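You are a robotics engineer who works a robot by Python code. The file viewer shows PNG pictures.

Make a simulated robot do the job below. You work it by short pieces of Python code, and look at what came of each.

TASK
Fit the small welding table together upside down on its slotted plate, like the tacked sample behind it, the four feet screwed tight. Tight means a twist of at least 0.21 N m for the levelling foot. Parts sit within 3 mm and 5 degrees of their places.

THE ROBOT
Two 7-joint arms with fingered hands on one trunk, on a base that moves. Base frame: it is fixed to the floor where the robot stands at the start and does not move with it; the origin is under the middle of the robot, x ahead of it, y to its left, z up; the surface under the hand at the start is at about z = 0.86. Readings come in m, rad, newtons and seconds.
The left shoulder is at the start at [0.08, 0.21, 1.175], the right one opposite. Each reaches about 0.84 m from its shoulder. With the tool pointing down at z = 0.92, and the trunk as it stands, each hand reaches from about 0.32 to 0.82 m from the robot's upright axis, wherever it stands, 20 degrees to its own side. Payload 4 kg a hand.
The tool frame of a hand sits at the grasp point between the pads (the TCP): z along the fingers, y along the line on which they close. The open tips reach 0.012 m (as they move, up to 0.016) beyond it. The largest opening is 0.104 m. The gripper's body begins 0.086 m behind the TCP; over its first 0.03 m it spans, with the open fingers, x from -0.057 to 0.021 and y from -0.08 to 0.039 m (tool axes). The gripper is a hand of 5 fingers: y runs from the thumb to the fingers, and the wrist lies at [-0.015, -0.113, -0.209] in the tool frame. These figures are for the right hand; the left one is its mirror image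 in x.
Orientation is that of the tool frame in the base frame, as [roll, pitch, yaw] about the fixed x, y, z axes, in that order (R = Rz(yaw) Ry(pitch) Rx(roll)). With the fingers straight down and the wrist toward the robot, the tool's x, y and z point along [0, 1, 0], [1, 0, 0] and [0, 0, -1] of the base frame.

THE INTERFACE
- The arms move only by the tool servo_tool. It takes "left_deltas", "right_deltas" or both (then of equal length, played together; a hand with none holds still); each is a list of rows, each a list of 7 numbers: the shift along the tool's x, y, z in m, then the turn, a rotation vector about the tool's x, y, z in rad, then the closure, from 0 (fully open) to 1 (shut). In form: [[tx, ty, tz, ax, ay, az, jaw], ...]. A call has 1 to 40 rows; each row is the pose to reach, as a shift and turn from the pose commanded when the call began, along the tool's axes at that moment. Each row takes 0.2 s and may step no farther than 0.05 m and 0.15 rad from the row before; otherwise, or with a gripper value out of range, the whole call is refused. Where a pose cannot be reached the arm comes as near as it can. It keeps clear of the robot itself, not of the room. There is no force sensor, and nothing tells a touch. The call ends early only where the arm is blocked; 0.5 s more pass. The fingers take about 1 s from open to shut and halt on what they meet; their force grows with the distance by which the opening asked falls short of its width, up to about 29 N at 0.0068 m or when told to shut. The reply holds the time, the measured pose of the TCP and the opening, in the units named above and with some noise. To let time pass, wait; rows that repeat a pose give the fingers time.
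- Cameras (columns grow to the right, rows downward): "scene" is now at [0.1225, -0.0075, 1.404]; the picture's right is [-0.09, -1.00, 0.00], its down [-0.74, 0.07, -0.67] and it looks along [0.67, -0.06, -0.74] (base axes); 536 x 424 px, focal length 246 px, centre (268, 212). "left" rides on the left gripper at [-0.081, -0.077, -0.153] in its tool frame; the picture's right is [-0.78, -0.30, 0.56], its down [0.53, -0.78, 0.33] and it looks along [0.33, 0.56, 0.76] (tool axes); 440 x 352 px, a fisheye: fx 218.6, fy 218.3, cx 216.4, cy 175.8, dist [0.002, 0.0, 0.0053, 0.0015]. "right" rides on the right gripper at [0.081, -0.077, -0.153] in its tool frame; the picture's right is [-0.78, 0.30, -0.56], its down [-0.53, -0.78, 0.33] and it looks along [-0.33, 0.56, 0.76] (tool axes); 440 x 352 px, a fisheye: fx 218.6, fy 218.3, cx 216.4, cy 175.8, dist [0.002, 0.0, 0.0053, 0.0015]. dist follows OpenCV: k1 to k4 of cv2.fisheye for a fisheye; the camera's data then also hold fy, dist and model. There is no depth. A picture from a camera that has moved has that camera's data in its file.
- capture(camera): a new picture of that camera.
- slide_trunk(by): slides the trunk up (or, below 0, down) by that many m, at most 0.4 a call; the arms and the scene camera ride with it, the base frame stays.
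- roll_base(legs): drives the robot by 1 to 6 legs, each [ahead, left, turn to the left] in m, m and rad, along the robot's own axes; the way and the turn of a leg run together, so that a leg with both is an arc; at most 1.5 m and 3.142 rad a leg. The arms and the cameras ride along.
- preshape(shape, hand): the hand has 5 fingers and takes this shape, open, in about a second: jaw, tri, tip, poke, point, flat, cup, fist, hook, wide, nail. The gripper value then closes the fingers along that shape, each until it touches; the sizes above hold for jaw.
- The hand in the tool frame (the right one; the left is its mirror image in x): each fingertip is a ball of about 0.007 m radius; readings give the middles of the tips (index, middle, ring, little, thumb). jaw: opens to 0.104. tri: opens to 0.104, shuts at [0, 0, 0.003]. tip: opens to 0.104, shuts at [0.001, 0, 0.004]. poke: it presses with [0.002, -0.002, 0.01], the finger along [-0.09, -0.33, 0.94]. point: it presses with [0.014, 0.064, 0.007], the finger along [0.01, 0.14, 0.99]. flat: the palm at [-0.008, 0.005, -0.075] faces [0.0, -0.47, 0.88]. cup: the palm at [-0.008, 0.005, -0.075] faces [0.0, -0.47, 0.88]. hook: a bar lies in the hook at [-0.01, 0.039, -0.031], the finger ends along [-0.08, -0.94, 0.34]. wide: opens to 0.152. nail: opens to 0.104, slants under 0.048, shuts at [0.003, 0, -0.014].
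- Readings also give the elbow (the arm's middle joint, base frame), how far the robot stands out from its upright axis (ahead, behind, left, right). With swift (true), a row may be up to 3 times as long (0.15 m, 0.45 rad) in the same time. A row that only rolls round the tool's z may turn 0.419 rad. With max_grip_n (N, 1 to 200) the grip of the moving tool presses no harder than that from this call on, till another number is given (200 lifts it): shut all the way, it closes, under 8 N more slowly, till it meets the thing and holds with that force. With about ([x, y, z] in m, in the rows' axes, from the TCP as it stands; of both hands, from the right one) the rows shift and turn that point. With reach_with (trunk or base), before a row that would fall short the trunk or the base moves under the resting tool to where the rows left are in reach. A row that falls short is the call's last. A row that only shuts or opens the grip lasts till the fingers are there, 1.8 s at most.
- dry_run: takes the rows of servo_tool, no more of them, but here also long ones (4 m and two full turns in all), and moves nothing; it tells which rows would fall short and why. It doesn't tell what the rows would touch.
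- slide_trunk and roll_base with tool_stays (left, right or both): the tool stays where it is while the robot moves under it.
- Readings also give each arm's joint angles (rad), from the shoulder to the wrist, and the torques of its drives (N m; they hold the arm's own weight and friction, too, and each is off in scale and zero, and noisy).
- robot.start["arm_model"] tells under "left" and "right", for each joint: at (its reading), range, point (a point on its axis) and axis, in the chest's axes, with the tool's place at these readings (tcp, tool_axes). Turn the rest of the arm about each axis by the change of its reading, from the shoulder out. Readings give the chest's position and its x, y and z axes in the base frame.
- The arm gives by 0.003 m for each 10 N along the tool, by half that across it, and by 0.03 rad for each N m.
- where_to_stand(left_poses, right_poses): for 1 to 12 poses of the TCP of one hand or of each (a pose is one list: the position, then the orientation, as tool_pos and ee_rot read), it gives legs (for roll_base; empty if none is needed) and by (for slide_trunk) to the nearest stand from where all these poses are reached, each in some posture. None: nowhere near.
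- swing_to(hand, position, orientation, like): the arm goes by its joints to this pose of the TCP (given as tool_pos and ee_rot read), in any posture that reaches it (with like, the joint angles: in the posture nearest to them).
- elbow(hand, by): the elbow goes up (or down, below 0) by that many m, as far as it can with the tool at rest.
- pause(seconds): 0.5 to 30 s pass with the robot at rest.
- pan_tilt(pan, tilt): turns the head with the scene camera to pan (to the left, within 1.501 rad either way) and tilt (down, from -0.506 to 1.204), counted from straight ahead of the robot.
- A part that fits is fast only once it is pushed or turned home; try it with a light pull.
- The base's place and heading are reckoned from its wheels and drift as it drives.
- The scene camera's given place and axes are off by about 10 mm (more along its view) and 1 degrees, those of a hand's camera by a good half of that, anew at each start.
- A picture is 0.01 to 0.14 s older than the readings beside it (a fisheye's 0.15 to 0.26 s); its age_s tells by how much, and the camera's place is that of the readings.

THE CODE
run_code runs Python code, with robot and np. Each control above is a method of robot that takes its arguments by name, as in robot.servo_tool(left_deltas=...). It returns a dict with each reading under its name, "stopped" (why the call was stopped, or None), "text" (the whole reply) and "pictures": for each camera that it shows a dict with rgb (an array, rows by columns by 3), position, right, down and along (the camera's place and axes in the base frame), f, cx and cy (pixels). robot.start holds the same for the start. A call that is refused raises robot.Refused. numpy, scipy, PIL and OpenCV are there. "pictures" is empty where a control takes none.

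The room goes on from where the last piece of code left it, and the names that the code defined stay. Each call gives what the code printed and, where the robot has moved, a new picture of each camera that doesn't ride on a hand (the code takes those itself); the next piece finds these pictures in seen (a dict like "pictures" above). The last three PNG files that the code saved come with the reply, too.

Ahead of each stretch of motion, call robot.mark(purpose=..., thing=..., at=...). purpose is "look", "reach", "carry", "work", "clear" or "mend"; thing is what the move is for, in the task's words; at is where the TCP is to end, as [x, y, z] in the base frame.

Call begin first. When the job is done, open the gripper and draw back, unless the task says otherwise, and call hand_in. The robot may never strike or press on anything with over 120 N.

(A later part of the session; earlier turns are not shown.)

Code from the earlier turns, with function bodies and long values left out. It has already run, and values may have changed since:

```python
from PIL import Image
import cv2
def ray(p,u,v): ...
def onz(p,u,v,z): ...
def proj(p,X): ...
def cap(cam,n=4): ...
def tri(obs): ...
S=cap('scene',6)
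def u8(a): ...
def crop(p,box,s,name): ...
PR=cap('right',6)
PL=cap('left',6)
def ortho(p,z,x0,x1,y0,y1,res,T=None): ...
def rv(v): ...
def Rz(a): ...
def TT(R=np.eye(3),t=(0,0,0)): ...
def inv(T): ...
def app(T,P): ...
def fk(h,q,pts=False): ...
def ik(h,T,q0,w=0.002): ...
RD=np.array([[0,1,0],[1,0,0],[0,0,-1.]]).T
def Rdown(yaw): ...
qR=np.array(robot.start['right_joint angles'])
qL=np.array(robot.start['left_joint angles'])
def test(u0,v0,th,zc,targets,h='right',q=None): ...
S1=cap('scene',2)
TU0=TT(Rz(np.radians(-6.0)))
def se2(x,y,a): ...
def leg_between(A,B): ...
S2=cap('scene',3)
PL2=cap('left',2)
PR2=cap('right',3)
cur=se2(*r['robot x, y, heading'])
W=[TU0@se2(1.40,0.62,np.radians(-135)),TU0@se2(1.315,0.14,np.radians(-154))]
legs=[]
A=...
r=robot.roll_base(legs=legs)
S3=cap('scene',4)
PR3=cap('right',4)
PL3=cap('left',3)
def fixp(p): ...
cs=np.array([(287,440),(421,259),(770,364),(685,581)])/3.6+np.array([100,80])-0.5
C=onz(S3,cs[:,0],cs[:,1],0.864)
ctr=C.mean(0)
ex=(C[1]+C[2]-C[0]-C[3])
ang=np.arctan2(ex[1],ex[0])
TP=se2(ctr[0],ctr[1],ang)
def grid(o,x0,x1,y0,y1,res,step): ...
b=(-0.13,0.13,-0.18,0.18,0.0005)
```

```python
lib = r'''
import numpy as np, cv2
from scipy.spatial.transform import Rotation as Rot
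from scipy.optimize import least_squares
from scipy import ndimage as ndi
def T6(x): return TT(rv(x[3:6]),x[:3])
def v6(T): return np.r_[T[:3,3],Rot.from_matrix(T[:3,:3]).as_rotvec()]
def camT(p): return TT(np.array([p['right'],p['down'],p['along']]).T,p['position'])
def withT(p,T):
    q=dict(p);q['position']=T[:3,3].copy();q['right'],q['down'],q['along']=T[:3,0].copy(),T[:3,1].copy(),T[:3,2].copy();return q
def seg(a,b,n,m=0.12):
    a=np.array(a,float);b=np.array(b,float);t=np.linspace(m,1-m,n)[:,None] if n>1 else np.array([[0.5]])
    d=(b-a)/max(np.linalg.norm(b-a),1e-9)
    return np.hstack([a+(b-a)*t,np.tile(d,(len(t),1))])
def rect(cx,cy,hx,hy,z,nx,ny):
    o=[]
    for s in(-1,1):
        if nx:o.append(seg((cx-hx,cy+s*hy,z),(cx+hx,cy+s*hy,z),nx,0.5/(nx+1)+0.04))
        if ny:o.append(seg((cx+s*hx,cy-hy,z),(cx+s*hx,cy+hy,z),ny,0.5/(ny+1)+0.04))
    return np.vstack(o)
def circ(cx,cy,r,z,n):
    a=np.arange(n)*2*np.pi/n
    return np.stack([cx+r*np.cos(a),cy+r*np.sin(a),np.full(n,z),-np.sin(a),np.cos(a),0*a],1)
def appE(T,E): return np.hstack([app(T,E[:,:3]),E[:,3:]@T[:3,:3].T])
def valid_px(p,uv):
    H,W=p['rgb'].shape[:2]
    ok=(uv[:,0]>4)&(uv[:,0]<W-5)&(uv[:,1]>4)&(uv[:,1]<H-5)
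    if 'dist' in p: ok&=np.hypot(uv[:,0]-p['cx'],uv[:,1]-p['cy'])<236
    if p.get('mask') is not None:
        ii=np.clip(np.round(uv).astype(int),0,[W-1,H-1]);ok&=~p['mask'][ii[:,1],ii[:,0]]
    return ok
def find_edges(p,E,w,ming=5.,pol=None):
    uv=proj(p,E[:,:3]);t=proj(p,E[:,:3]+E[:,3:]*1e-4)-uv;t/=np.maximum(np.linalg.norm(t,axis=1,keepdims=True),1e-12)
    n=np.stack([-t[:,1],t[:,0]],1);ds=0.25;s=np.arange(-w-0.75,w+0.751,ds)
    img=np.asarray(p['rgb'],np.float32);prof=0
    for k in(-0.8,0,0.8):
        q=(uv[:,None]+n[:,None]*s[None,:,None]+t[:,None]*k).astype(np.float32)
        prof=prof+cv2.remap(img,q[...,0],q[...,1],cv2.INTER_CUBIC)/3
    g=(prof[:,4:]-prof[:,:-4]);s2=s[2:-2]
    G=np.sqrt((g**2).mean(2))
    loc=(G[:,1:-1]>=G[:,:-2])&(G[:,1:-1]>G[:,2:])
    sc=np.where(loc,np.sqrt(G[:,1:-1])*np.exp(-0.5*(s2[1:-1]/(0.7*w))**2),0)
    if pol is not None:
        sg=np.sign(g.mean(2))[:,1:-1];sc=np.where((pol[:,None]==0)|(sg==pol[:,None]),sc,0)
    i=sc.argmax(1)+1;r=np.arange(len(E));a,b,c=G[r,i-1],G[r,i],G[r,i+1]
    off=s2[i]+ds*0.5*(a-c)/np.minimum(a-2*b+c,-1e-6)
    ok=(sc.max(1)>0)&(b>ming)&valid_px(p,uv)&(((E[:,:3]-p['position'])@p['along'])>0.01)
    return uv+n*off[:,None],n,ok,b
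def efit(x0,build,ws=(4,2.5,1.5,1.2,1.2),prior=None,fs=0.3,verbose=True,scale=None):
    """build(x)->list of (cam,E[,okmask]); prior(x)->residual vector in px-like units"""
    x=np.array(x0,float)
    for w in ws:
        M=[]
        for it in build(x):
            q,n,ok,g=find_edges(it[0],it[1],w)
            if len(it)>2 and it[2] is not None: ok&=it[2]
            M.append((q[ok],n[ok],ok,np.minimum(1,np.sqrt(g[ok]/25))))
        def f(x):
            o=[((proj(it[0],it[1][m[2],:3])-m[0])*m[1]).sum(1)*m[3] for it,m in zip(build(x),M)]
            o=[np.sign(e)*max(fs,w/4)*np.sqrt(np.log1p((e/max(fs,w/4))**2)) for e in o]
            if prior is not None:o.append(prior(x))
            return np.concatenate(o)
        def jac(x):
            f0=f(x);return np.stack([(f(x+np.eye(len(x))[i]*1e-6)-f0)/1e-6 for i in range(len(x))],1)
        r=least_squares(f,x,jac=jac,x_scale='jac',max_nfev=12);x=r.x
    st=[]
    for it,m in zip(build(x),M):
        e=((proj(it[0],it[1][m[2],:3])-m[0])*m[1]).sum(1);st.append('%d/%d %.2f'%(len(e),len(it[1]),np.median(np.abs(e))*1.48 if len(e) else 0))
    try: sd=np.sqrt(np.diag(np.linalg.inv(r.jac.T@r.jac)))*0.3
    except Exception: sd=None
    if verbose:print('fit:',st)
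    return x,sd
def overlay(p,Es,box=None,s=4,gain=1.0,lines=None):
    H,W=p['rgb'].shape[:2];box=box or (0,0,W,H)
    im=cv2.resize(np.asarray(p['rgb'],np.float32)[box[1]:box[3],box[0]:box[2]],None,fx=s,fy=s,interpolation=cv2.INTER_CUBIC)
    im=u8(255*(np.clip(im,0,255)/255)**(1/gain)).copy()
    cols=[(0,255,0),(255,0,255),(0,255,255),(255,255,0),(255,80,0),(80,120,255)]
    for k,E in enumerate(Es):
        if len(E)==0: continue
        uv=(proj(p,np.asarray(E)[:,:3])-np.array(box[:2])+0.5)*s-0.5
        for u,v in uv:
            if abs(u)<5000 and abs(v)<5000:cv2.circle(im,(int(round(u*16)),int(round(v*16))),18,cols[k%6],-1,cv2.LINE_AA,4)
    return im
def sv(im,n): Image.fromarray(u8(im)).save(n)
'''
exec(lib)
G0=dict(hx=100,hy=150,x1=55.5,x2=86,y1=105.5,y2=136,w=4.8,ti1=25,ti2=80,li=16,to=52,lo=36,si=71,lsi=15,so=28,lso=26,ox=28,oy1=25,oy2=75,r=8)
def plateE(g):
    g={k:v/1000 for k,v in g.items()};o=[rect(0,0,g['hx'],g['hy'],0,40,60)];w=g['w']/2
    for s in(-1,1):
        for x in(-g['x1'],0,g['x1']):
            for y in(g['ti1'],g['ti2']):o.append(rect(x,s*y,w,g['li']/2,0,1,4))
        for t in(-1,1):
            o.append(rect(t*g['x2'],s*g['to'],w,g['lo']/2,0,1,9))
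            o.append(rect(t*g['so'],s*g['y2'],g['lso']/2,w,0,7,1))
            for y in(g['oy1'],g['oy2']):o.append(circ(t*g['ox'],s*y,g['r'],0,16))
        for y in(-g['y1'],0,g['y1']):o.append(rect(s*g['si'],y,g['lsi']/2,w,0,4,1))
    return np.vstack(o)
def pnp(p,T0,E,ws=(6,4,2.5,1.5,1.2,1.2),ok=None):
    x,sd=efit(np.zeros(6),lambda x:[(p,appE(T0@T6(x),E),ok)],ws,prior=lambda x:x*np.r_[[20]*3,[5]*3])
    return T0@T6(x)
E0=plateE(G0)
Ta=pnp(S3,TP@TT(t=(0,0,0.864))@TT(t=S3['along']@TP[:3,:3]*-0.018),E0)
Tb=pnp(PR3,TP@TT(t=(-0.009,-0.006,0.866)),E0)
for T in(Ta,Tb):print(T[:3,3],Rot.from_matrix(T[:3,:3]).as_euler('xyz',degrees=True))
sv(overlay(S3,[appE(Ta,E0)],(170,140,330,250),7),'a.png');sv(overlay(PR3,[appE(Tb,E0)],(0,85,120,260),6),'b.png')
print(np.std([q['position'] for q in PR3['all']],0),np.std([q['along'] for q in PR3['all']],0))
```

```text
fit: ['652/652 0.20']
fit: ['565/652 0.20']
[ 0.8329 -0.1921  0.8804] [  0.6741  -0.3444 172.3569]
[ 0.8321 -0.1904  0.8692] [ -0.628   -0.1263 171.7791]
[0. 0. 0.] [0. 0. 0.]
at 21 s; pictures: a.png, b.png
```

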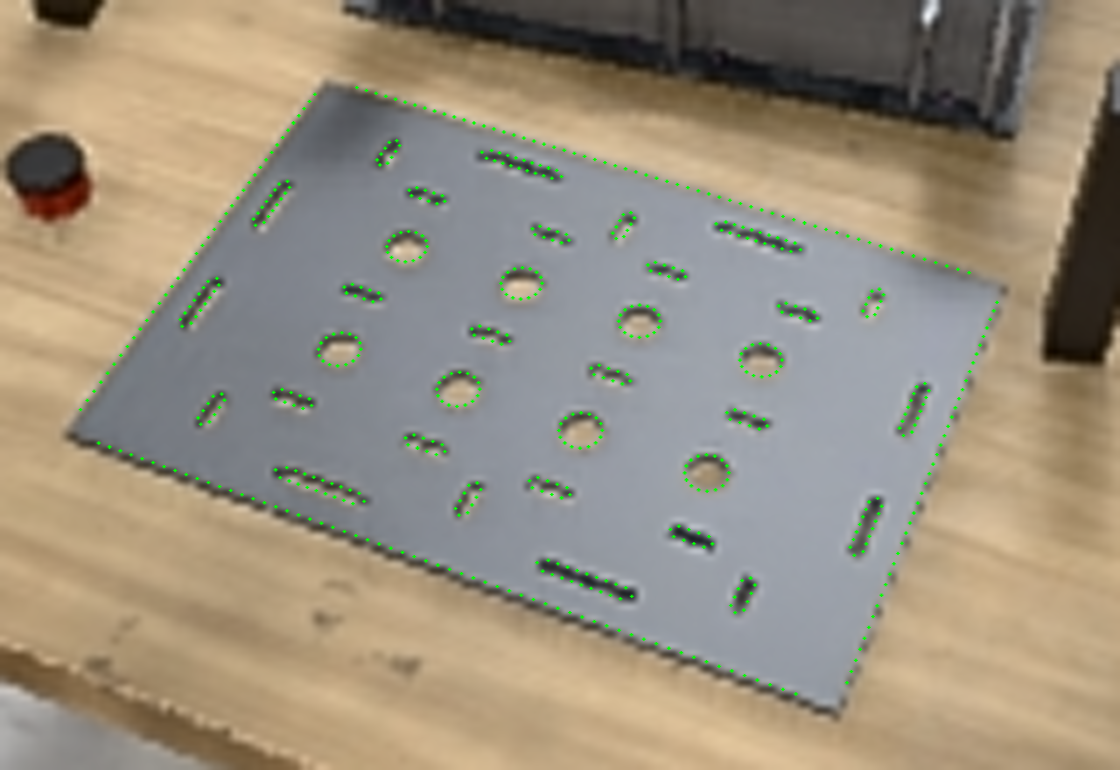

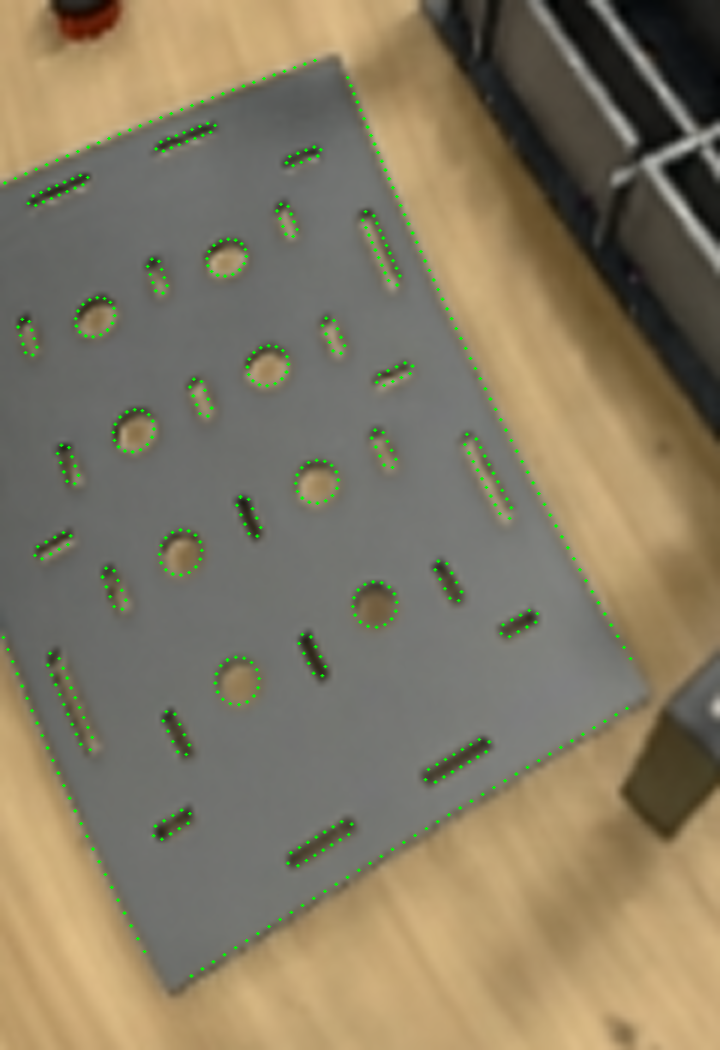

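```python
# plate pose guesses in each picture's own base frame
def plate_from_corners(p,uv,idx,z=0.864):
    Cm=np.array([(-.1,.15,0),(.1,.15,0),(.1,-.15,0),(-.1,-.15,0)])[idx];uv=np.array(uv,float)
    X=onz(p,uv[:,0],uv[:,1],z)
    a=Cm[:,:2]-Cm[:,:2].mean(0);b=X[:,:2]-X[:,:2].mean(0);th=np.arctan2((a[:,0]*b[:,1]-a[:,1]*b[:,0]).sum(),(a*b).sum())
    T0=TT(Rz(th),X.mean(0)-Rz(th)@Cm.mean(0))
    r_=least_squares(lambda x:np.r_[(proj(p,app(T0@T6(x),Cm))-uv).ravel(),x*np.r_[[30]*3,[30]*3]],np.zeros(6))
    return T0@T6(r_.x)
ini=dict(S=(S,[(331.7,143),(341,176.5),(252.3,175.8),(254.2,142.7)],[0,1,2,3]),
 PR=(PR,[(220.3,124.7),(107.7,97.4),(149.3,65.3)],[0,2,3]),
 S2=(S2,[(267,107.6),(311,106),(273.2,147)],[0,1,3]),
 PR2=(PR2,[(114.5,4.5),(157.5,21),(79.3,42.3)],[0,1,3]))
VW={'S3':(S3,Ta),'PR3':(PR3,Tb)}
for k,(p,uv,idx) in ini.items():
    T=plate_from_corners(p,uv,idx);T=pnp(p,T,E0,ws=(2.5,2,1.5,1.2,1.2));VW[k]=(p,T)
    print(k,T[:3,3],Rot.from_matrix(T[:3,:3]).as_euler('xyz',degrees=True))
keys=[k for k in G0 if k!='hy'];use=['PR3','PR','S3']
def build(x):
    g=dict(G0);g.update({k:G0[k]+1000*x[i] for i,k in enumerate(keys)});E=plateE(g);n=len(keys)
    return [(VW[k][0],appE(VW[k][1]@T6(x[n+6*j:n+6*j+6]),E)) for j,k in enumerate(use)]
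x,sd=efit(np.zeros(len(keys)+18),build,ws=(1.5,1.2,1.2,1.0),prior=lambda x:x*5)
print({k:round(G0[k]+1000*x[i],2) for i,k in enumerate(keys)})
def inP(k):
    p,T=VW[k];return withT(p,inv(T)@camT(p))
crop(S3,(345,100,485,245),8,'a.png');crop(PR2,(70,60,230,210),7,'b.png')
```

```text
fit: ['628/652 0.33']
S [ 0.8468 -0.1707  0.8836] [ -0.1999   1.4446 174.8322]
fit: ['648/652 0.26']
PR [ 0.8498 -0.1792  0.8667] [  0.2951  -0.8283 174.2137]
fit: ['628/652 0.26']
S2 [ 0.8447 -0.1801  0.8886] [  0.5122  -0.0217 173.0939]
fit: ['613/652 0.47']
PR2 [ 0.8345 -0.185   0.8629] [  0.1153  -0.2134 172.2678]
fit: ['565/652 0.16', '645/652 0.24', '652/652 0.16']
{'hx': np.float64(100.11), 'x1': np.float64(55.15), 'x2': np.float64(85.06), 'y1': np.float64(105.87), 'y2': np.float64(136.15), 'w': np.float64(4.78), 'ti1': np.float64(25.0), 'ti2': np.float64(80.33), 'li': np.float64(17.22), 'to': np.float64(52.24), 'lo': np.float64(37.88), 'si': np.float64(70.28), 'lsi': np.float64(15.41), 'so': np.float64(27.66), 'lso': np.float64(26.75), 'ox': np.float64(27.56), 'oy1': np.float64(25.16), 'oy2': np.float64(75.26), 'r': np.float64(8.29)}
at 21 s; pictures: a.png, b.png
```

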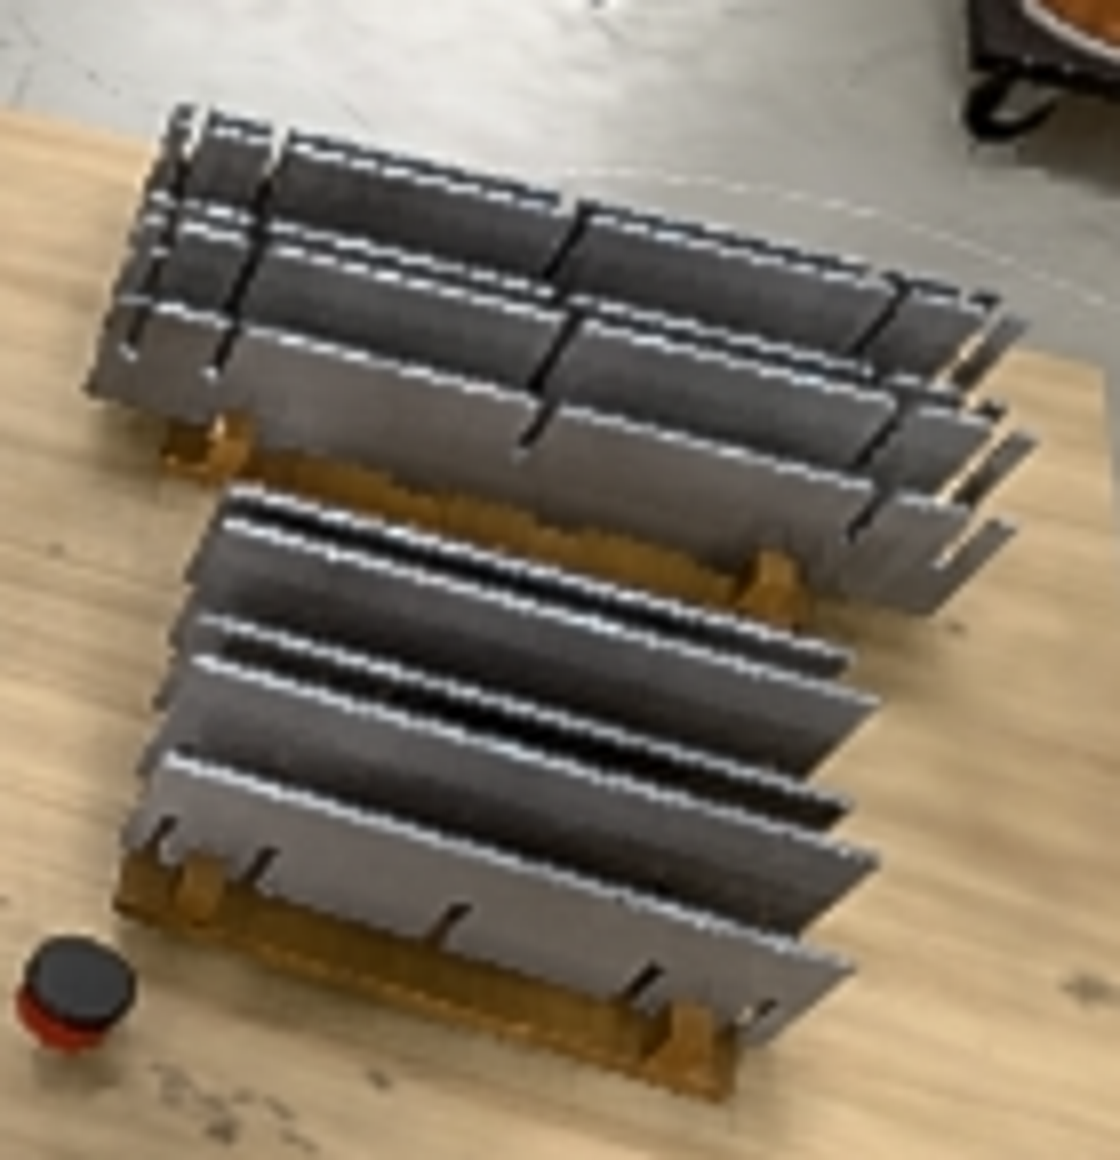

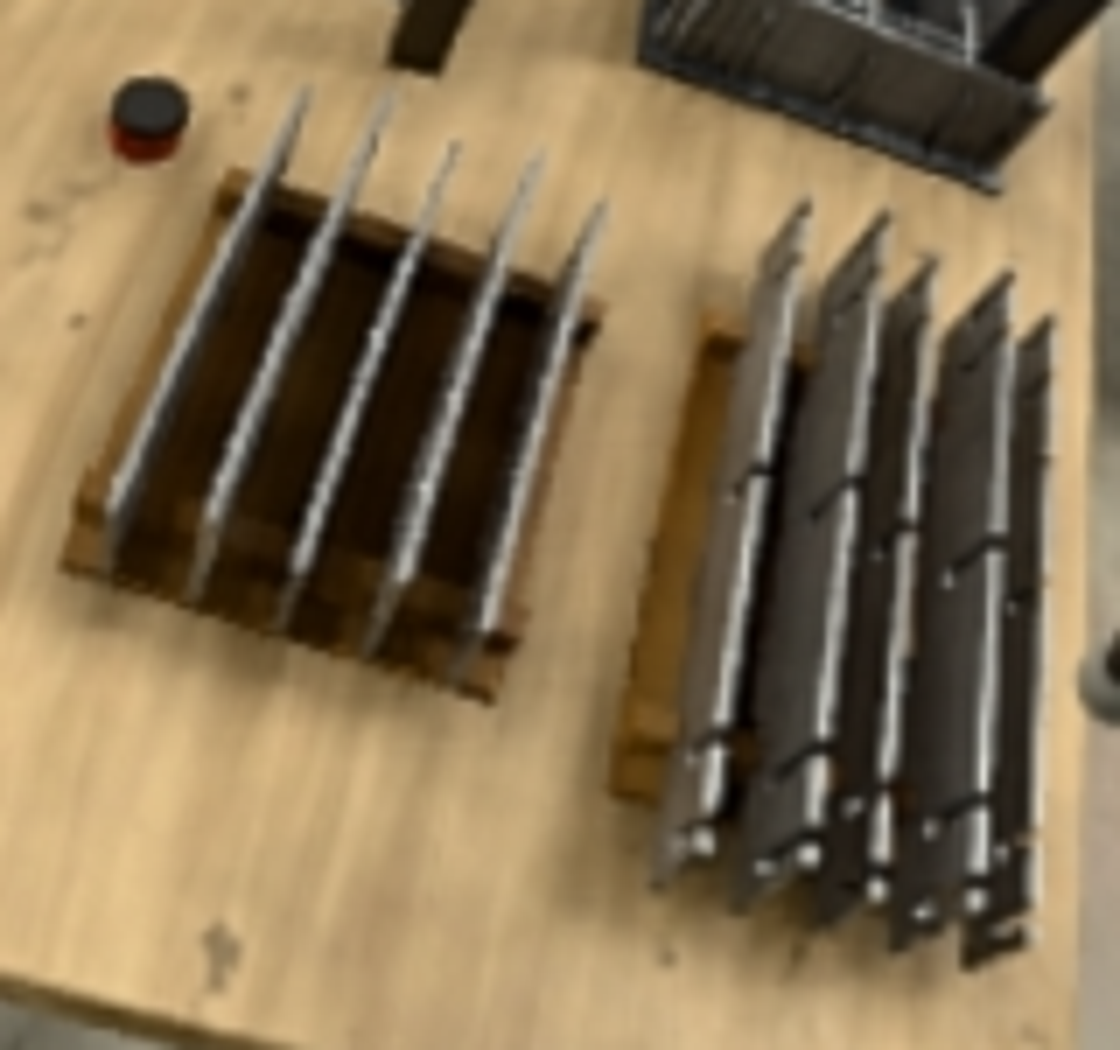

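```python
G0.update(hx=100,x1=55,x2=85,y1=105.8,y2=136,w=4.8,ti1=25,ti2=80.3,li=17,to=52.2,lo=37.7,si=70.2,lsi=15.3,so=27.6,lso=26.6,ox=27.5,oy1=25.1,oy2=75.2,r=8.2)
E0=plateE(G0)
for k in VW: VW[k]=(VW[k][0],pnp(VW[k][0],VW[k][1],E0,ws=(1.5,1.2,1.2)))
def px(k,box,s,u,v): return (inP(k),box[0]+(u+0.5)/s-0.5,box[1]+(v+0.5)/s-0.5)
a=lambda u,v:px('S3',(345,100),8,u,v); b=lambda u,v:px('PR2',(70,60),7,u,v); c=lambda u,v:px('S',(80,140),8,u,v); d=lambda u,v:px('S2',(240,40),5.5,u,v); e=lambda u,v:px('PR3',(0,0),3,u,v)
pts={'L1 topR':[a(1016,524),b(701,848),c(262,466),d(1016,928)],'L1 topL':[a(125,298),b(808,200),c(1110,468),d(783,575)],'L1 botR':[a(932,612),b(655,886),d(972,986)],'L1 mid':[a(553,400),b(762,468),c(686,466)],
'L2 topR':[a(1036,440),b(807,858),c(207,508),d(1093,903)],'L2 mid':[a(573,316),b(852,482),c(652,506)],
'L3 topR':[b(877,893),c(180,600),d(1137,921)],'L4 topR':[a(1026,322),b(975,903),c(115,650)],'L5 topR':[c(88,749),b(1031,940),d(1257,921)],'L5 topL':[c(1062,753),d(978,565),b(1052,316)],
'S1 topR':[a(856,966),b(112,514),c(592,122),d(569,875),e(581,1004)],'S1 topL':[a(166,754),b(307,86),c(1058,125),d(478,635),e(390,797)],
'S2 topR':[a(880,860),b(210,524),c(557,141),d(636,853),e(621,979)],'S3 topR':[a(850,803),b(300,570),c(545,213),d(690,866),e(638,944)],'S4 topR':[a(880,699),b(403,580),c(505,236),d(757,845),e(675,919)],'S5 topR':[a(852,655),b(488,628),c(489,315),d(807,860),e(690,888)],'S1 botR':[a(768,1048),d(547,930),b(108,568)]}
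for k,o in pts.items():
    X,res=tri(o);print(k,(X*1000).round(1),np.abs(res).max())
f=lambda u,v:px('S3',(100,80),3.6,u,v); g=lambda u,v:px('S',(0,0),3,u,v)
pts={'leg1 stud':[f(850,241),d(515,401),e(371,599),g(720,409)],'leg2 stud':[f(73,201),d(185,120),g(1147,346)],'leg3 stud':[f(232,64),d(386,118),e(140,53),g(1191,418)],'leg4 stud':[d(463,67),g(1354,470)],
'foot1':[f(917,512),d(369,692),e(318,843),g(651,465)],'foot2':[f(275,298),d(266,313),e(42,247)],'foot3':[d(258,233),e(33,130),g(1212,477)],'foot4':[f(414,16),g(1299,749)],
'sfootA':[f(775,84),e(476,372),g(803,470)],'sfootB':[f(447,33),e(282,123),g(1072,452)],'sfootC':[e(617,298),g(826,583),d(882,290)],'sfootD':[e(433,93),g(1141,557),d(708,150)],
'bar1holeL':[f(286,90),g(1307,653)],'bar1holeL2':[f(286,90),g(1281,612),e(245,94)],'bar2holeL':[f(310,60),g(1307,653),e(288,88)]}
for k,o in pts.items():
    X,res=tri(o);print(k,(X*1000).round(1),np.abs(res).max())
```

```text
fit: ['652/652 0.16']
fit: ['565/652 0.17']
fit: ['628/652 0.37']
fit: ['646/652 0.25']
fit: ['626/652 0.28']
fit: ['616/652 0.45']
L1 topR [ 256.6 -519.5   54.6] 2.9
L1 topL [ 256.3 -233.    53.5] 1.7
L1 botR [ 258.7 -518.8    9.5] 2.6
L1 mid [ 257.9 -374.8   58.3] 1.5
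L2 topR [ 286.6 -518.9   66.8] 3.0
L2 mid [ 287.7 -374.2   69.8] 1.4
L3 topR [ 316.8 -519.2   55.8] 3.0
L4 topR [ 347.4 -518.2   69.8] 2.0
L5 topR [ 375.2 -521.5   55.2] 3.3
L5 topL [ 376.5 -232.7   54. ] 1.4
S1 topR [  58.3 -469.3   52.1] 1.6
S1 topL [  57.  -279.3   52.9] 2.2
S2 topR [  88.2 -469.5   64.6] 1.9
S3 topR [ 118.2 -468.4   52.7] 1.9
S4 topR [ 147.8 -468.9   65.9] 2.4
S5 topR [ 177.8 -468.8   53.4] 2.7
S1 botR [  57. -469.   11.] 2.3
leg1 stud [  86.9 -181.4  140.2] 1.2
leg2 stud [-59.8 286.8 134.4] 0.8
leg3 stud [ 99.8 275.9 139.8] 1.1
leg4 stud [185.3 389.3 140.9] 1.0
foot1 [  -0.2 -278.8   12.6] 0.6
foot2 [  4.4 223.7  11.1] 0.3
foot3 [ 17.7 381.3  12.3] 0.4
foot4 [392.6 313.8  14.3] 0.5
sfootA [203.7 -99.  155.7] 0.7
sfootB [175.3 138.4 154. ] 0.6
sfootC [340.5 -82.5 153.7] 1.3
sfootD [312.9 156.2 152.8] 1.5
bar1holeL [266.1 392.2 -12. ] 0.1
bar1holeL2 [237.2 365.   13.9] 0.6
bar2holeL [287.8 368.9  12.6] 0.5
at 21 s; pictures: none, as the robot has not moved
```

```python
TPl=TT(Rz(np.radians(171.9)),(0.8325,-0.191,0.866))
def chestT(r): 
    U,_,Vt=np.linalg.svd(np.array(r['chest axes']).T);return TT(U@Vt,r['chest position'])
def toolT(r,h): return TT(Rot.from_euler('xyz',r[h+'_ee_rot']).as_matrix(),r[h+'_tool_pos'])
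print('robot in plate frame',app(inv(TPl),r['chest position']))
def test2(Tc,targets,h='right',q=None):
    q=(qR if h=='right' else qL) if q is None else q
    for n,(x,y,z,yaw) in targets.items():
        T=inv(Tc)@TPl@TT(Rdown(yaw),(x,y,z))
        q1,e,mg=ik(h,T,q);q1,e,mg=ik(h,T,q1,0.0003)
        print(n,'err %.4f margin %.2f'%(e,mg),q1.round(2),'elbow(P)',app(inv(TPl)@Tc,fk(h,q1,True)[1][3]).round(2))
tg=dict(L5=(0.377,-0.376,0.042,0),L4=(0.347,-0.376,0.055,0),L1=(0.257,-0.376,0.042,0),S1=(0.058,-0.374,0.042,0),S1up=(0.058,-0.374,0.2,0),Pfar=(0.085,0,0.05,0),Pnear=(-0.085,0,0.05,0),Pnearup=(-0.085,0,0.2,0),SL=(0,0.136,0.05,np.pi/2),SR=(0,-0.136,0.05,np.pi/2))
for dz in(0.05,0.10):
    print(dz);test2(TT(t=(0,0,dz))@chestT(r),tg)
print(Rot.from_matrix((inv(chestT(r))@toolT(r,'right')@inv(fk('right',r['right_joint angles'])))[:3,:3]).as_rotvec(),(inv(chestT(r))@toolT(r,'right'))[:3,3]-fk('right',r['right_joint angles'])[:3,3])
```

```text
robot in plate frame [-0.4616 -0.248   0.3091]
0.05
L5 err 0.0000 margin 0.50 [ 0.69  1.21 -0.9   0.53  0.66 -0.93  0.26] elbow(P) [-0.03 -0.47  0.24]
L4 err 0.0000 margin 0.77 [ 0.8   1.13 -0.91  0.81  0.59 -1.06  0.35] elbow(P) [-0.05 -0.49  0.22]
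L1 err 0.0000 margin 0.77 [ 1.03  0.89 -0.99  1.31  0.45 -1.24  0.46] elbow(P) [-0.11 -0.53  0.16]
S1 err 0.0000 margin 0.45 [ 1.03  0.11 -0.61  2.11  0.01 -1.55  0.09] elbow(P) [-0.29 -0.42  0.06]
S1up err 0.0000 margin 0.00 [ 1.23  0.97 -0.88  2.17  0.68 -2.01  0.7 ] elbow(P) [-0.13 -0.57  0.18]
Pfar err 0.0000 margin 0.40 [ 0.07  1.06 -1.16  1.18  0.3  -1.6   1.38] elbow(P) [-0.05 -0.31  0.21]
Pnear err 0.0000 margin 0.04 [-0.1   0.94 -1.24  1.52  0.24 -1.97  1.71] elbow(P) [-0.09 -0.28  0.18]
Pnearup err 0.0000 margin 0.00 [-0.05  1.61 -1.43  1.56  1.   -2.01  1.94] elbow(P) [-0.03 -0.26  0.37]
SL err 0.0000 margin 0.81 [-0.11  1.1  -0.91  0.84  1.02 -1.07 -0.38] elbow(P) [-0.07 -0.26  0.21]
SR err 0.0000 margin 0.59 [ 0.85  0.72 -1.14  1.74  1.05 -1.42 -0.54] elbow(P) [-0.12 -0.48  0.13]
0.1
L5 err 0.0000 margin 0.37 [ 0.64  1.16 -0.9   0.4   0.68 -0.8   0.23] elbow(P) [-0.03 -0.45  0.28]
L4 err 0.0000 margin 0.69 [ 0.77  1.07 -0.93  0.72  0.58 -0.94  0.34] elbow(P) [-0.05 -0.49  0.25]
L1 err 0.0000 margin 0.84 [ 1.02  0.81 -1.01  1.24  0.4  -1.12  0.45] elbow(P) [-0.12 -0.52  0.19]
S1 err 0.0000 margin 0.55 [ 0.91 -0.02 -0.45  2.02 -0.03 -1.35  0.02] elbow(P) [-0.32 -0.4   0.11]
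S1up err 0.0000 margin 0.14 [ 1.34  0.81 -1.06  2.19  0.53 -1.86  0.64] elbow(P) [-0.17 -0.57  0.19]
Pfar err 0.0000 margin 0.51 [ 0.06  0.98 -1.18  1.11  0.24 -1.5   1.42] elbow(P) [-0.06 -0.31  0.24]
Pnear err 0.0000 margin 0.15 [-0.08  0.85 -1.29  1.45  0.17 -1.85  1.73] elbow(P) [-0.1  -0.29  0.21]
Pnearup err 0.0000 margin 0.00 [-0.06  1.42 -1.42  1.58  0.81 -2.01  1.92] elbow(P) [-0.03 -0.26  0.36]
SL err 0.0000 margin 0.72 [-0.14  1.04 -0.91  0.76  1.02 -0.97 -0.45] elbow(P) [-0.08 -0.26  0.25]
SR err 0.0000 margin 0.69 [ 0.91  0.64 -1.24  1.66  1.   -1.31 -0.63] elbow(P) [-0.14 -0.49  0.16]
[ 0.0004  0.003  -0.002 ] [ 0.0036 -0.0012 -0.0009]
at 21 s; pictures: none, as the robot has not moved
```

```python
lib2 = r'''
from scipy.spatial.transform import Slerp
ST={'r':r,'jaw':{'right':0.,'left':0.}}
def upd(res):
    if 'right_tool_pos' in res: ST['r']=res
    if res.get('stopped'): print('STOPPED:',res['stopped'])
    return res
def cur(h='right'): return toolT(ST['r'],h)
def interp(A,B,t):
    return TT(A[:3,:3]@rv(t*Rot.from_matrix(A[:3,:3].T@B[:3,:3]).as_rotvec()),A[:3,3]*(1-t)+B[:3,3]*t)
def dist(A,B,v,w): return max(np.linalg.norm(A[:3,3]-B[:3,3])/v,Rot.from_matrix(A[:3,:3].T@B[:3,:3]).magnitude()/w,1e-9)
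def path(W,v=0.035,w=0.12,rad=0.04,ease=True,nmin=1):
    D=[W[0]]
    for i in range(1,len(W)):
        if i<len(W)-1:
            la=np.linalg.norm(W[i][:3,3]-W[i-1][:3,3]);lb=np.linalg.norm(W[i+1][:3,3]-W[i][:3,3])
            ri=rad[i-1] if np.ndim(rad) else rad
            A=interp(W[i],W[i-1],min(0.5,ri/max(la,1e-6)));B=interp(W[i],W[i+1],min(0.5,ri/max(lb,1e-6)))
            D+=[interp(interp(A,W[i],t),interp(W[i],B,t),t) for t in np.linspace(0,1,9)]
        else: D.append(W[i])
    s=np.r_[0,np.cumsum([dist(D[i],D[i+1],v,w) for i in range(len(D)-1)])];L=s[-1]
    if ease and L>1.0:
        n=max(nmin,int(np.ceil(L+1.6)));sp=np.ones(n);sp[0]=0.5;sp[-1]=0.3
        if n>3: sp[-2]=0.65;sp[1]=0.9
    else:
        n=max(nmin,int(np.ceil(L)));sp=np.ones(n)
    out=[]
    for x in np.cumsum(sp)/sp.sum()*L:
        i=min(np.searchsorted(s,x,side='right')-1,len(D)-2);out.append(interp(D[i],D[i+1],min(1,(x-s[i])/(s[i+1]-s[i]))))
    return out
def mkrows(T0,Ps,j0,j1,jspan=(0,1)):
    n=len(Ps);rows=[]
    for i,P in enumerate(Ps):
        t=np.clip(((i+1)/n-jspan[0])/(jspan[1]-jspan[0]),0,1)
        rows.append([float(a) for a in v6(inv(T0)@P)]+[float(j0+(j1-j0)*t)])
    return rows
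def go(W,h='right',jaw=None,jspan=(0,1),dry=False,kw={},**k):
    W=W if isinstance(W,list) else [W];T0=cur(h);j0=ST['jaw'][h];j1=j0 if jaw is None else jaw
    rows=mkrows(T0,path([T0]+W,**k),j0,j1,jspan)
    if dry: return robot.dry_run(**{h+'_deltas':rows})['text']
    res=upd(robot.servo_tool(**{h+'_deltas':rows},**kw));ST['jaw'][h]=j1
    e=v6(inv(W[-1])@cur(h))
    if np.abs(e[:3]).max()>0.002 or np.abs(e[3:]).max()>0.02:print('off target (tool axes)',e)
    return res
def PT(x,y,z,yaw=0): return TPl@TT(Rdown(yaw),(x,y,z))
def show(h='right'):
    T=inv(TPl)@cur(h);r=ST['r']
    print(h,'P:',(T[:3,3]*1000).round(1),'rpy',Rot.from_matrix(T[:3,:3]@RD.T).as_euler('xyz',degrees=True).round(2),'open %.1f'%(1000*r[h+'_gripper_width']),'q',np.round(r[h+'_joint angles'],2),'tau',np.round(r[h+'_joint torques'],1),'elbow',app(inv(TPl),r[h+'_elbow']).round(2),'t',r['time'])
def cap(cam,n=3):
    rs=[robot.capture(camera=cam) for _ in range(n)];ps=[q['pictures'][cam] for q in rs]
    p=dict(ps[-1]); p['rgb']=np.mean([q['rgb'].astype(np.float32) for q in ps],0)
    for k in ['position','right','down','along']: p[k]=np.mean([q[k] for q in ps],0)
    p['r']=ST['r'];p['cam']=cam
    return fixp(p)
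'''
exec(lib2)
PR3['r']=r;S3['r']=r;PL3['r']=r
robot.mark(purpose='reach',thing='first long rib',at=list(PT(0.257,-0.376,0.042)[:3,3]))
upd(robot.slide_trunk(by=0.10,tool_stays='right'));show()
upd(robot.preshape(shape='tri',hand='right'));print(ST['r']['right_fingertips'])
PR4=cap('right');S4=cap('scene')
go(PT(0.235,-0.365,0.17),jaw=0.85);show();print(ST['r']['right_fingertips'])
PR5=cap('right');S5=cap('scene')
crop(PR5,(0,0,440,352),3,'a.png');crop(S5,(330,0,536,230),5,'b.png')
```

```text
right P: [ 101.2 -253.5  305.6] rpy [-0.06  0.09 28.08] open 103.5 q [ 0.87  1.22 -0.77  1.85  0.92 -1.87  0.49] tau [ 0.6 12.   2.5  1.6 -0.4  0.7  0.1] elbow [-0.05 -0.51  0.29] t 22.7
[[0.0089, 0.0578, 0.0029], [-0.0087, 0.0594, 0.0041], [-0.0254, -0.0081, -0.0502], [-0.037, -0.009, -0.0561], [-0.0004, -0.0597, 0.0021]]
right P: [ 235.1 -366.   171. ] rpy [-0.11  0.09  0.07] open 14.7 q [ 1.05  1.02 -0.99  1.48  0.56 -1.46  0.54] tau [ 0.4 12.5  2.   4.1 -0.5  0.7  0. ] elbow [-0.09 -0.55  0.25] t 26.4
[[0.0076, 0.0153, 0.0037], [-0.0086, 0.0149, 0.0043], [-0.025, -0.0068, -0.0553], [-0.036, -0.0077, -0.062], [0.001, -0.0148, 0.0034]]
at 26 s; pictures: scene, a.png, b.png
```

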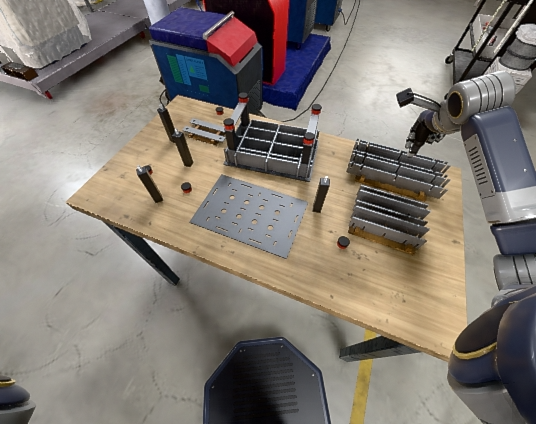

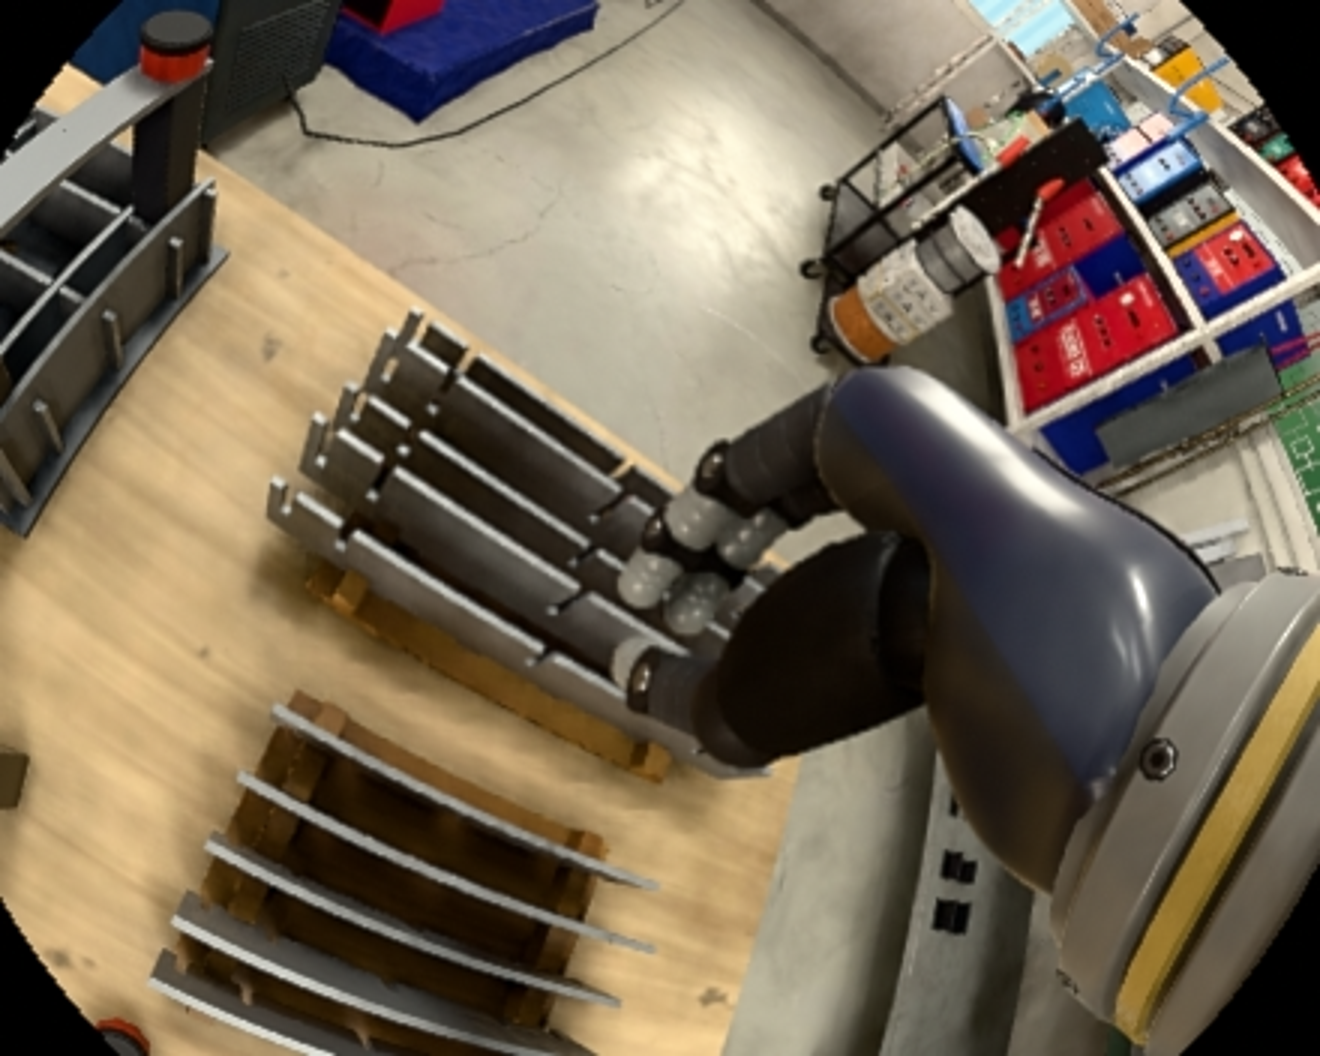

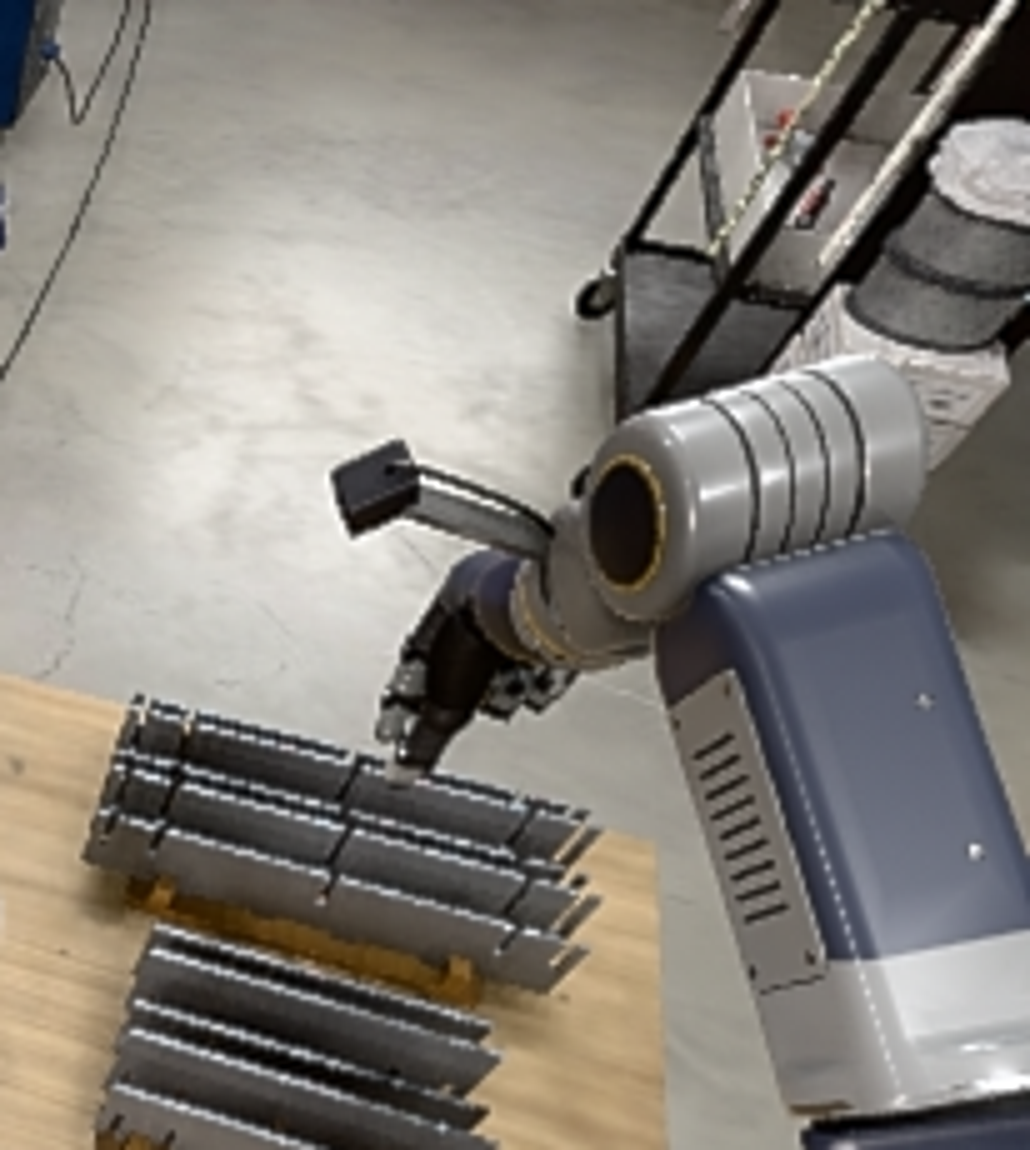

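```python
def intool(p,h='right',X=np.eye(4)): return withT(p,inv(toolT(p['r'],h))@camT(p)@X)
pt=intool(PR5)
for p in (PR3,PR4,PR5): print(v6(inv(toolT(p['r'],'right'))@camT(p)))
def onplane(p,u,v,n,d):
    dd=ray(p,u,v);n=np.array(n,float);t=(d-p['position']@n)/(dd@n);return p['position']+dd*np.asarray(t)[...,None]
for n,(u,v,x) in dict(idxtip=(641,585,0.0076),DIP=(655,532,0.017),PIP=(710,465,0.018),thIP=(640,680,0.011),thtip=(635,660,0.001),idxback=(665,497,0.009),idxback2=(620,570,0.008)).items():
    print(n,(1000*onplane(pt,u/3-0.33,v/3-0.33,[1,0,0],x)).round(1))
ft=np.array(PR5['r']['right_fingertips'])
def ballpts(p,c,r_=0.007):
    d=c-p['position'];d/=np.linalg.norm(d);a=np.cross(d,[0,0,1]);a/=np.linalg.norm(a);b=np.cross(d,a);t=np.linspace(0,2*np.pi,24)[:-1,None]
    return c+r_*(np.cos(t)*a+np.sin(t)*b)
sv(overlay(pt,[ballpts(pt,c) for c in ft[[0,1,4]]],(180,130,290,260),9,gain=1.4),'a.png')
```

```text
[ 0.0827 -0.0772 -0.1533 -0.6744  0.674   2.5069]
[ 0.0815 -0.0759 -0.1533 -0.6739  0.6728  2.508 ]
[ 0.0805 -0.0775 -0.1535 -0.6713  0.6691  2.5075]
idxtip [ 7.6 17.9  4.6]
DIP [ 17.   25.1 -12.2]
PIP [ 18.   39.1 -32.9]
thIP [ 11.  -20.6 -21.3]
thtip [ 1.  -4.6  4.7]
idxback [ 9.  54.1  8.1]
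idxback2 [ 8.  29.9 23.7]
at 26 s; pictures: a.png
```

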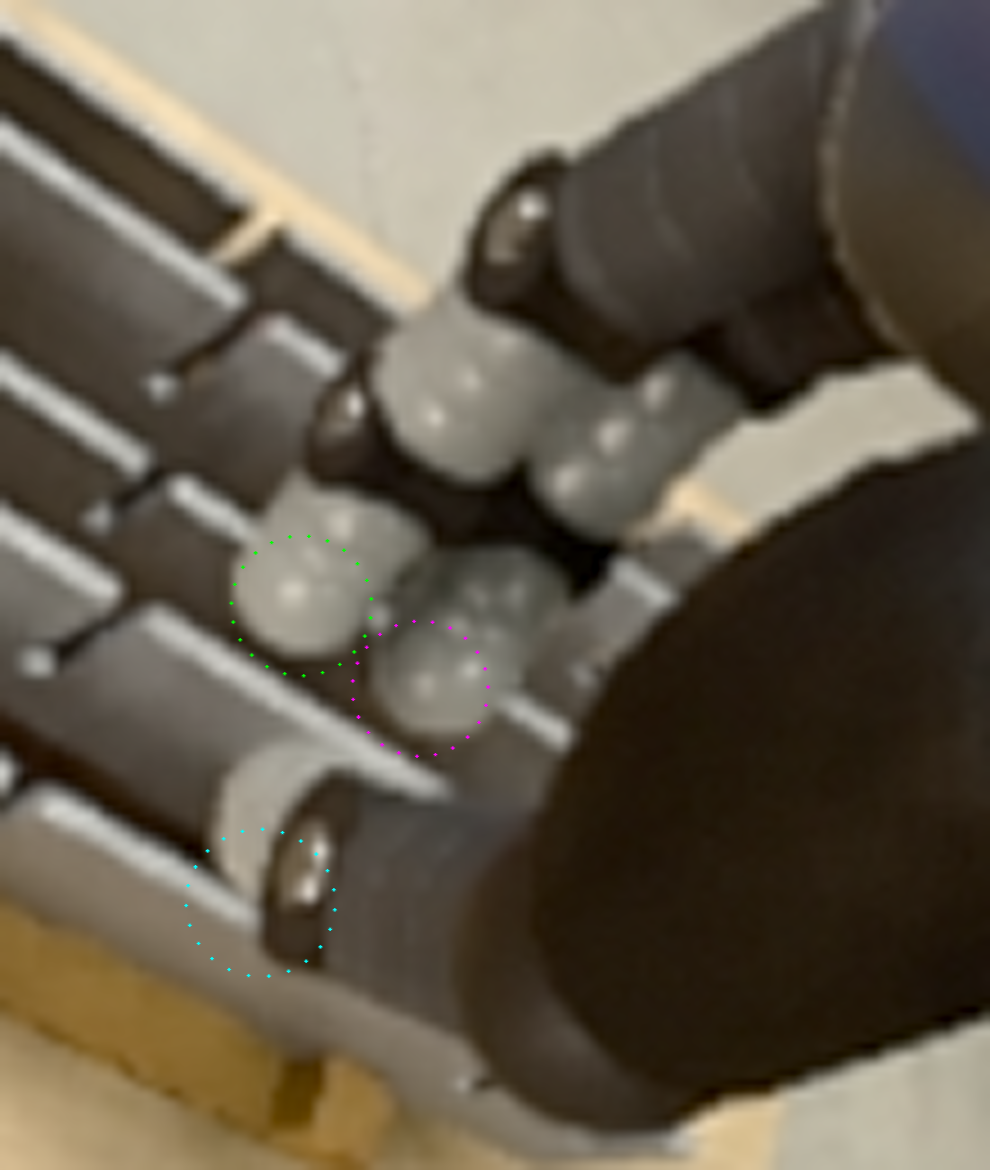

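```python
lib3 = r'''
RP=dict(t=4.0,hi=50.,ho=64.,Ll=288.,Ls=190.,ws=5.0,sd=25.,tab=3.5,tc=1.0)
def ribspec(kind,R=None):
    R={k:v/1000 for k,v in (R or RP).items()};g={k:v/1000 for k,v in G0.items()}
    H=R['ho'] if kind[1]=='o' else R['hi']
    if kind[0]=='L':
        L=R['Ll'];sl=[-g['y2'],-g['y1'],0,g['y1'],g['y2']]
        tabs=[(s*g['to'],g['lo']-R['tc']) for s in(-1,1)] if kind[1]=='o' else [(y,g['li']-R['tc']) for y in(-g['ti2'],-g['ti1'],g['ti1'],g['ti2'])]
    else:
        L=R['Ls'];sl=[-g['x2'],-g['x1'],0,g['x1'],g['x2']]
        tabs=[(s*g['so'],g['lso']-R['tc']) for s in(-1,1)] if kind[1]=='o' else [(s*g['si'],g['lsi']-R['tc']) for s in(-1,1)]
    return R,H,L,sl,tabs
def ribboxes(kind,R=None):
    R,H,L,sl,tabs=ribspec(kind,R);t=R['t']/2;w=R['ws']/2
    ed=[-L/2]+[y+s*w for y in sl for s in(-1,1)]+[L/2];B=[]
    for i in range(0,len(ed),2):B.append([-t,ed[i],0,t,ed[i+1],H])
    B.append([-t,-L/2,0,t,L/2,R['sd']] if kind[0]=='L' else [-t,-L/2,R['sd'],t,L/2,H])
    for y,l in tabs:B.append([-t,y-l/2,-R['tab'],t,y+l/2,0.001])
    return np.array(B)
def ribE(kind,R=None,parts='tvb'):
    R,H,L,sl,tabs=ribspec(kind,R);t=R['t']/2;w=R['ws']/2;o=[];lg=kind[0]=='L'
    ed=[-L/2]+[y+s*w for y in sl for s in(-1,1)]+[L/2]
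    for x in(-t,t):
        if 't' in parts:
            if lg:
                for i,n in zip(range(0,12,2),(1,6,22,22,6,1)):o.append(seg((x,ed[i],H),(x,ed[i+1],H),n,0.7/(n+1)))
            else:o.append(seg((x,-L/2,H),(x,L/2,H),44,0.02))
        if 'v' in parts:
            for y in(ed[0],ed[-1]):o.append(seg((x,y,0),(x,y,H),10,0.08))
            for y in ed[1:-1]:o.append(seg((x,y,R['sd']),(x,y,H),6) if lg else seg((x,y,0),(x,y,R['sd']),5))
        if 'b' in parts:
            ys=np.linspace(-0.139,0.139,70) if lg else np.linspace(-0.093,0.093,56)
            ref=ribspec(kind)
            for y in ys:
                if not lg and min(abs(y-s) for s in ref[3])<0.0045: continue
                dd=min(abs(y-c)-l/2 for c,l in ref[4])
                if abs(dd)<0.002: continue
                o.append(np.array([[x,y,-R['tab'] if dd<0 else 0,0,1,0]]))
    if 't' in parts:
        for y in (ed if lg else (ed[0],ed[-1])):o.append(seg((-t,y,H),(t,y,H),1))
    return np.vstack(o)
def visible(p,P,objs,eps=0.00025):
    o=p['position'];vis=np.ones(len(P),bool)
    for T,B in objs:
        Ti=inv(T);a=app(Ti,o);d=app(Ti,P[:,:3])-a;d=np.where(np.abs(d)<1e-12,1e-12,d)
        t1=((B[:,:3]+eps)[None]-a)/d[:,None];t2=((B[:,3:]-eps)[None]-a)/d[:,None]
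        tn=np.minimum(t1,t2).max(2);tf=np.maximum(t1,t2).min(2)
        vis&=~((tn<tf)&(tn<1)&(tf>0)).any(1)
    return vis
def polymask(polys,s=3,grow=2):
    m=np.zeros((352,440),np.uint8)
    for P in polys:cv2.fillPoly(m,[np.round(np.array(P)/s).astype(np.int32)],1)
    return cv2.dilate(m,np.ones((2*grow+1,2*grow+1),np.uint8))>0
'''
exec(lib3)
body=[(835,375),(890,360),(950,390),(1100,490),(1220,580),(1320,560),(1320,1056),(1120,1056),(1050,900),(990,850),(935,770),(920,715)]
M_open=polymask([body+[(850,700),(760,795),(670,845),(590,870),(550,845),(560,805),(600,760),(650,740),(700,695),(740,620),(790,570),(750,540),(710,515),(670,485),(675,450),(740,408)]])
M_tri=polymask([body+[(830,745),(770,765),(740,770),(700,735),(625,710),(608,670),(615,640),(660,640),(615,590),(620,565),(645,520),(690,480),(705,440),(760,415)]])
PR3['mask']=M_open;PR4['mask']=M_open;PR5['mask']=M_tri
KL=['Li','Lo','Li','Lo','Li'];KS=['Si','So','Si','So','Si']
def rackT(x,base,n=5):
    return [base@TT(Rz(x[2]),(x[0],x[1],x[3]))@TT(t=(i*x[4],0,0)) for i in range(n)]
views=[PR3,PR4,PR5]
def unpack(x):
    X=T6(x[:6]);Tp=TPl@TT(Rz(x[9]),x[6:9])
    R=dict(RP);R['ho']+=1000*x[20];R['Ll']+=1000*x[21];R['Ls']+=1000*x[22];R['t']+=1000*x[23]
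    Ls=rackT(x[10:15]+[0.2575,-0.376,0,0.005,0.03],Tp);Ss=rackT(x[15:20]+[0.058,-0.374,0,0.003,0.03],Tp)
    return X,Tp,R,Ls,Ss
VIS={}
def build(x):
    X,Tp,R,Ls,Ss=unpack(x);Ek={k:ribE(k,R,'t') for k in('Li','Lo','Si','So')}
    E=np.vstack([appE(T,Ek[k]) for T,k in zip(Ls+Ss,KL+KS)]+[appE(Tp,E0)]);o=[]
    for j,p in enumerate(views):
        q=withT(p,camT(p)@X)
        if j not in VIS:VIS[j]=visible(q,E,[(T,ribboxes(k,R)) for T,k in zip(Ls+Ss,KL+KS)])
        o.append((q,E,VIS[j]))
    return o
X0=inv(camT(PR3))@TPl@inv(VW['PR3'][1])@camT(PR3)
x0=np.zeros(24);x0[:6]=v6(X0);print(x0[:6])
b_=build(x0);sv(overlay(b_[2][0],[b_[2][1][VIS[2]]],(30,80,290,352),4),'a.png');sv(overlay(b_[0][0],[b_[0][1][VIS[0]]],(0,80,290,352),4),'b.png')
```

```text
[-0.0005  0.0065  0.0051  0.0088 -0.0067  0.0072]
at 26 s; pictures: a.png, b.png
```

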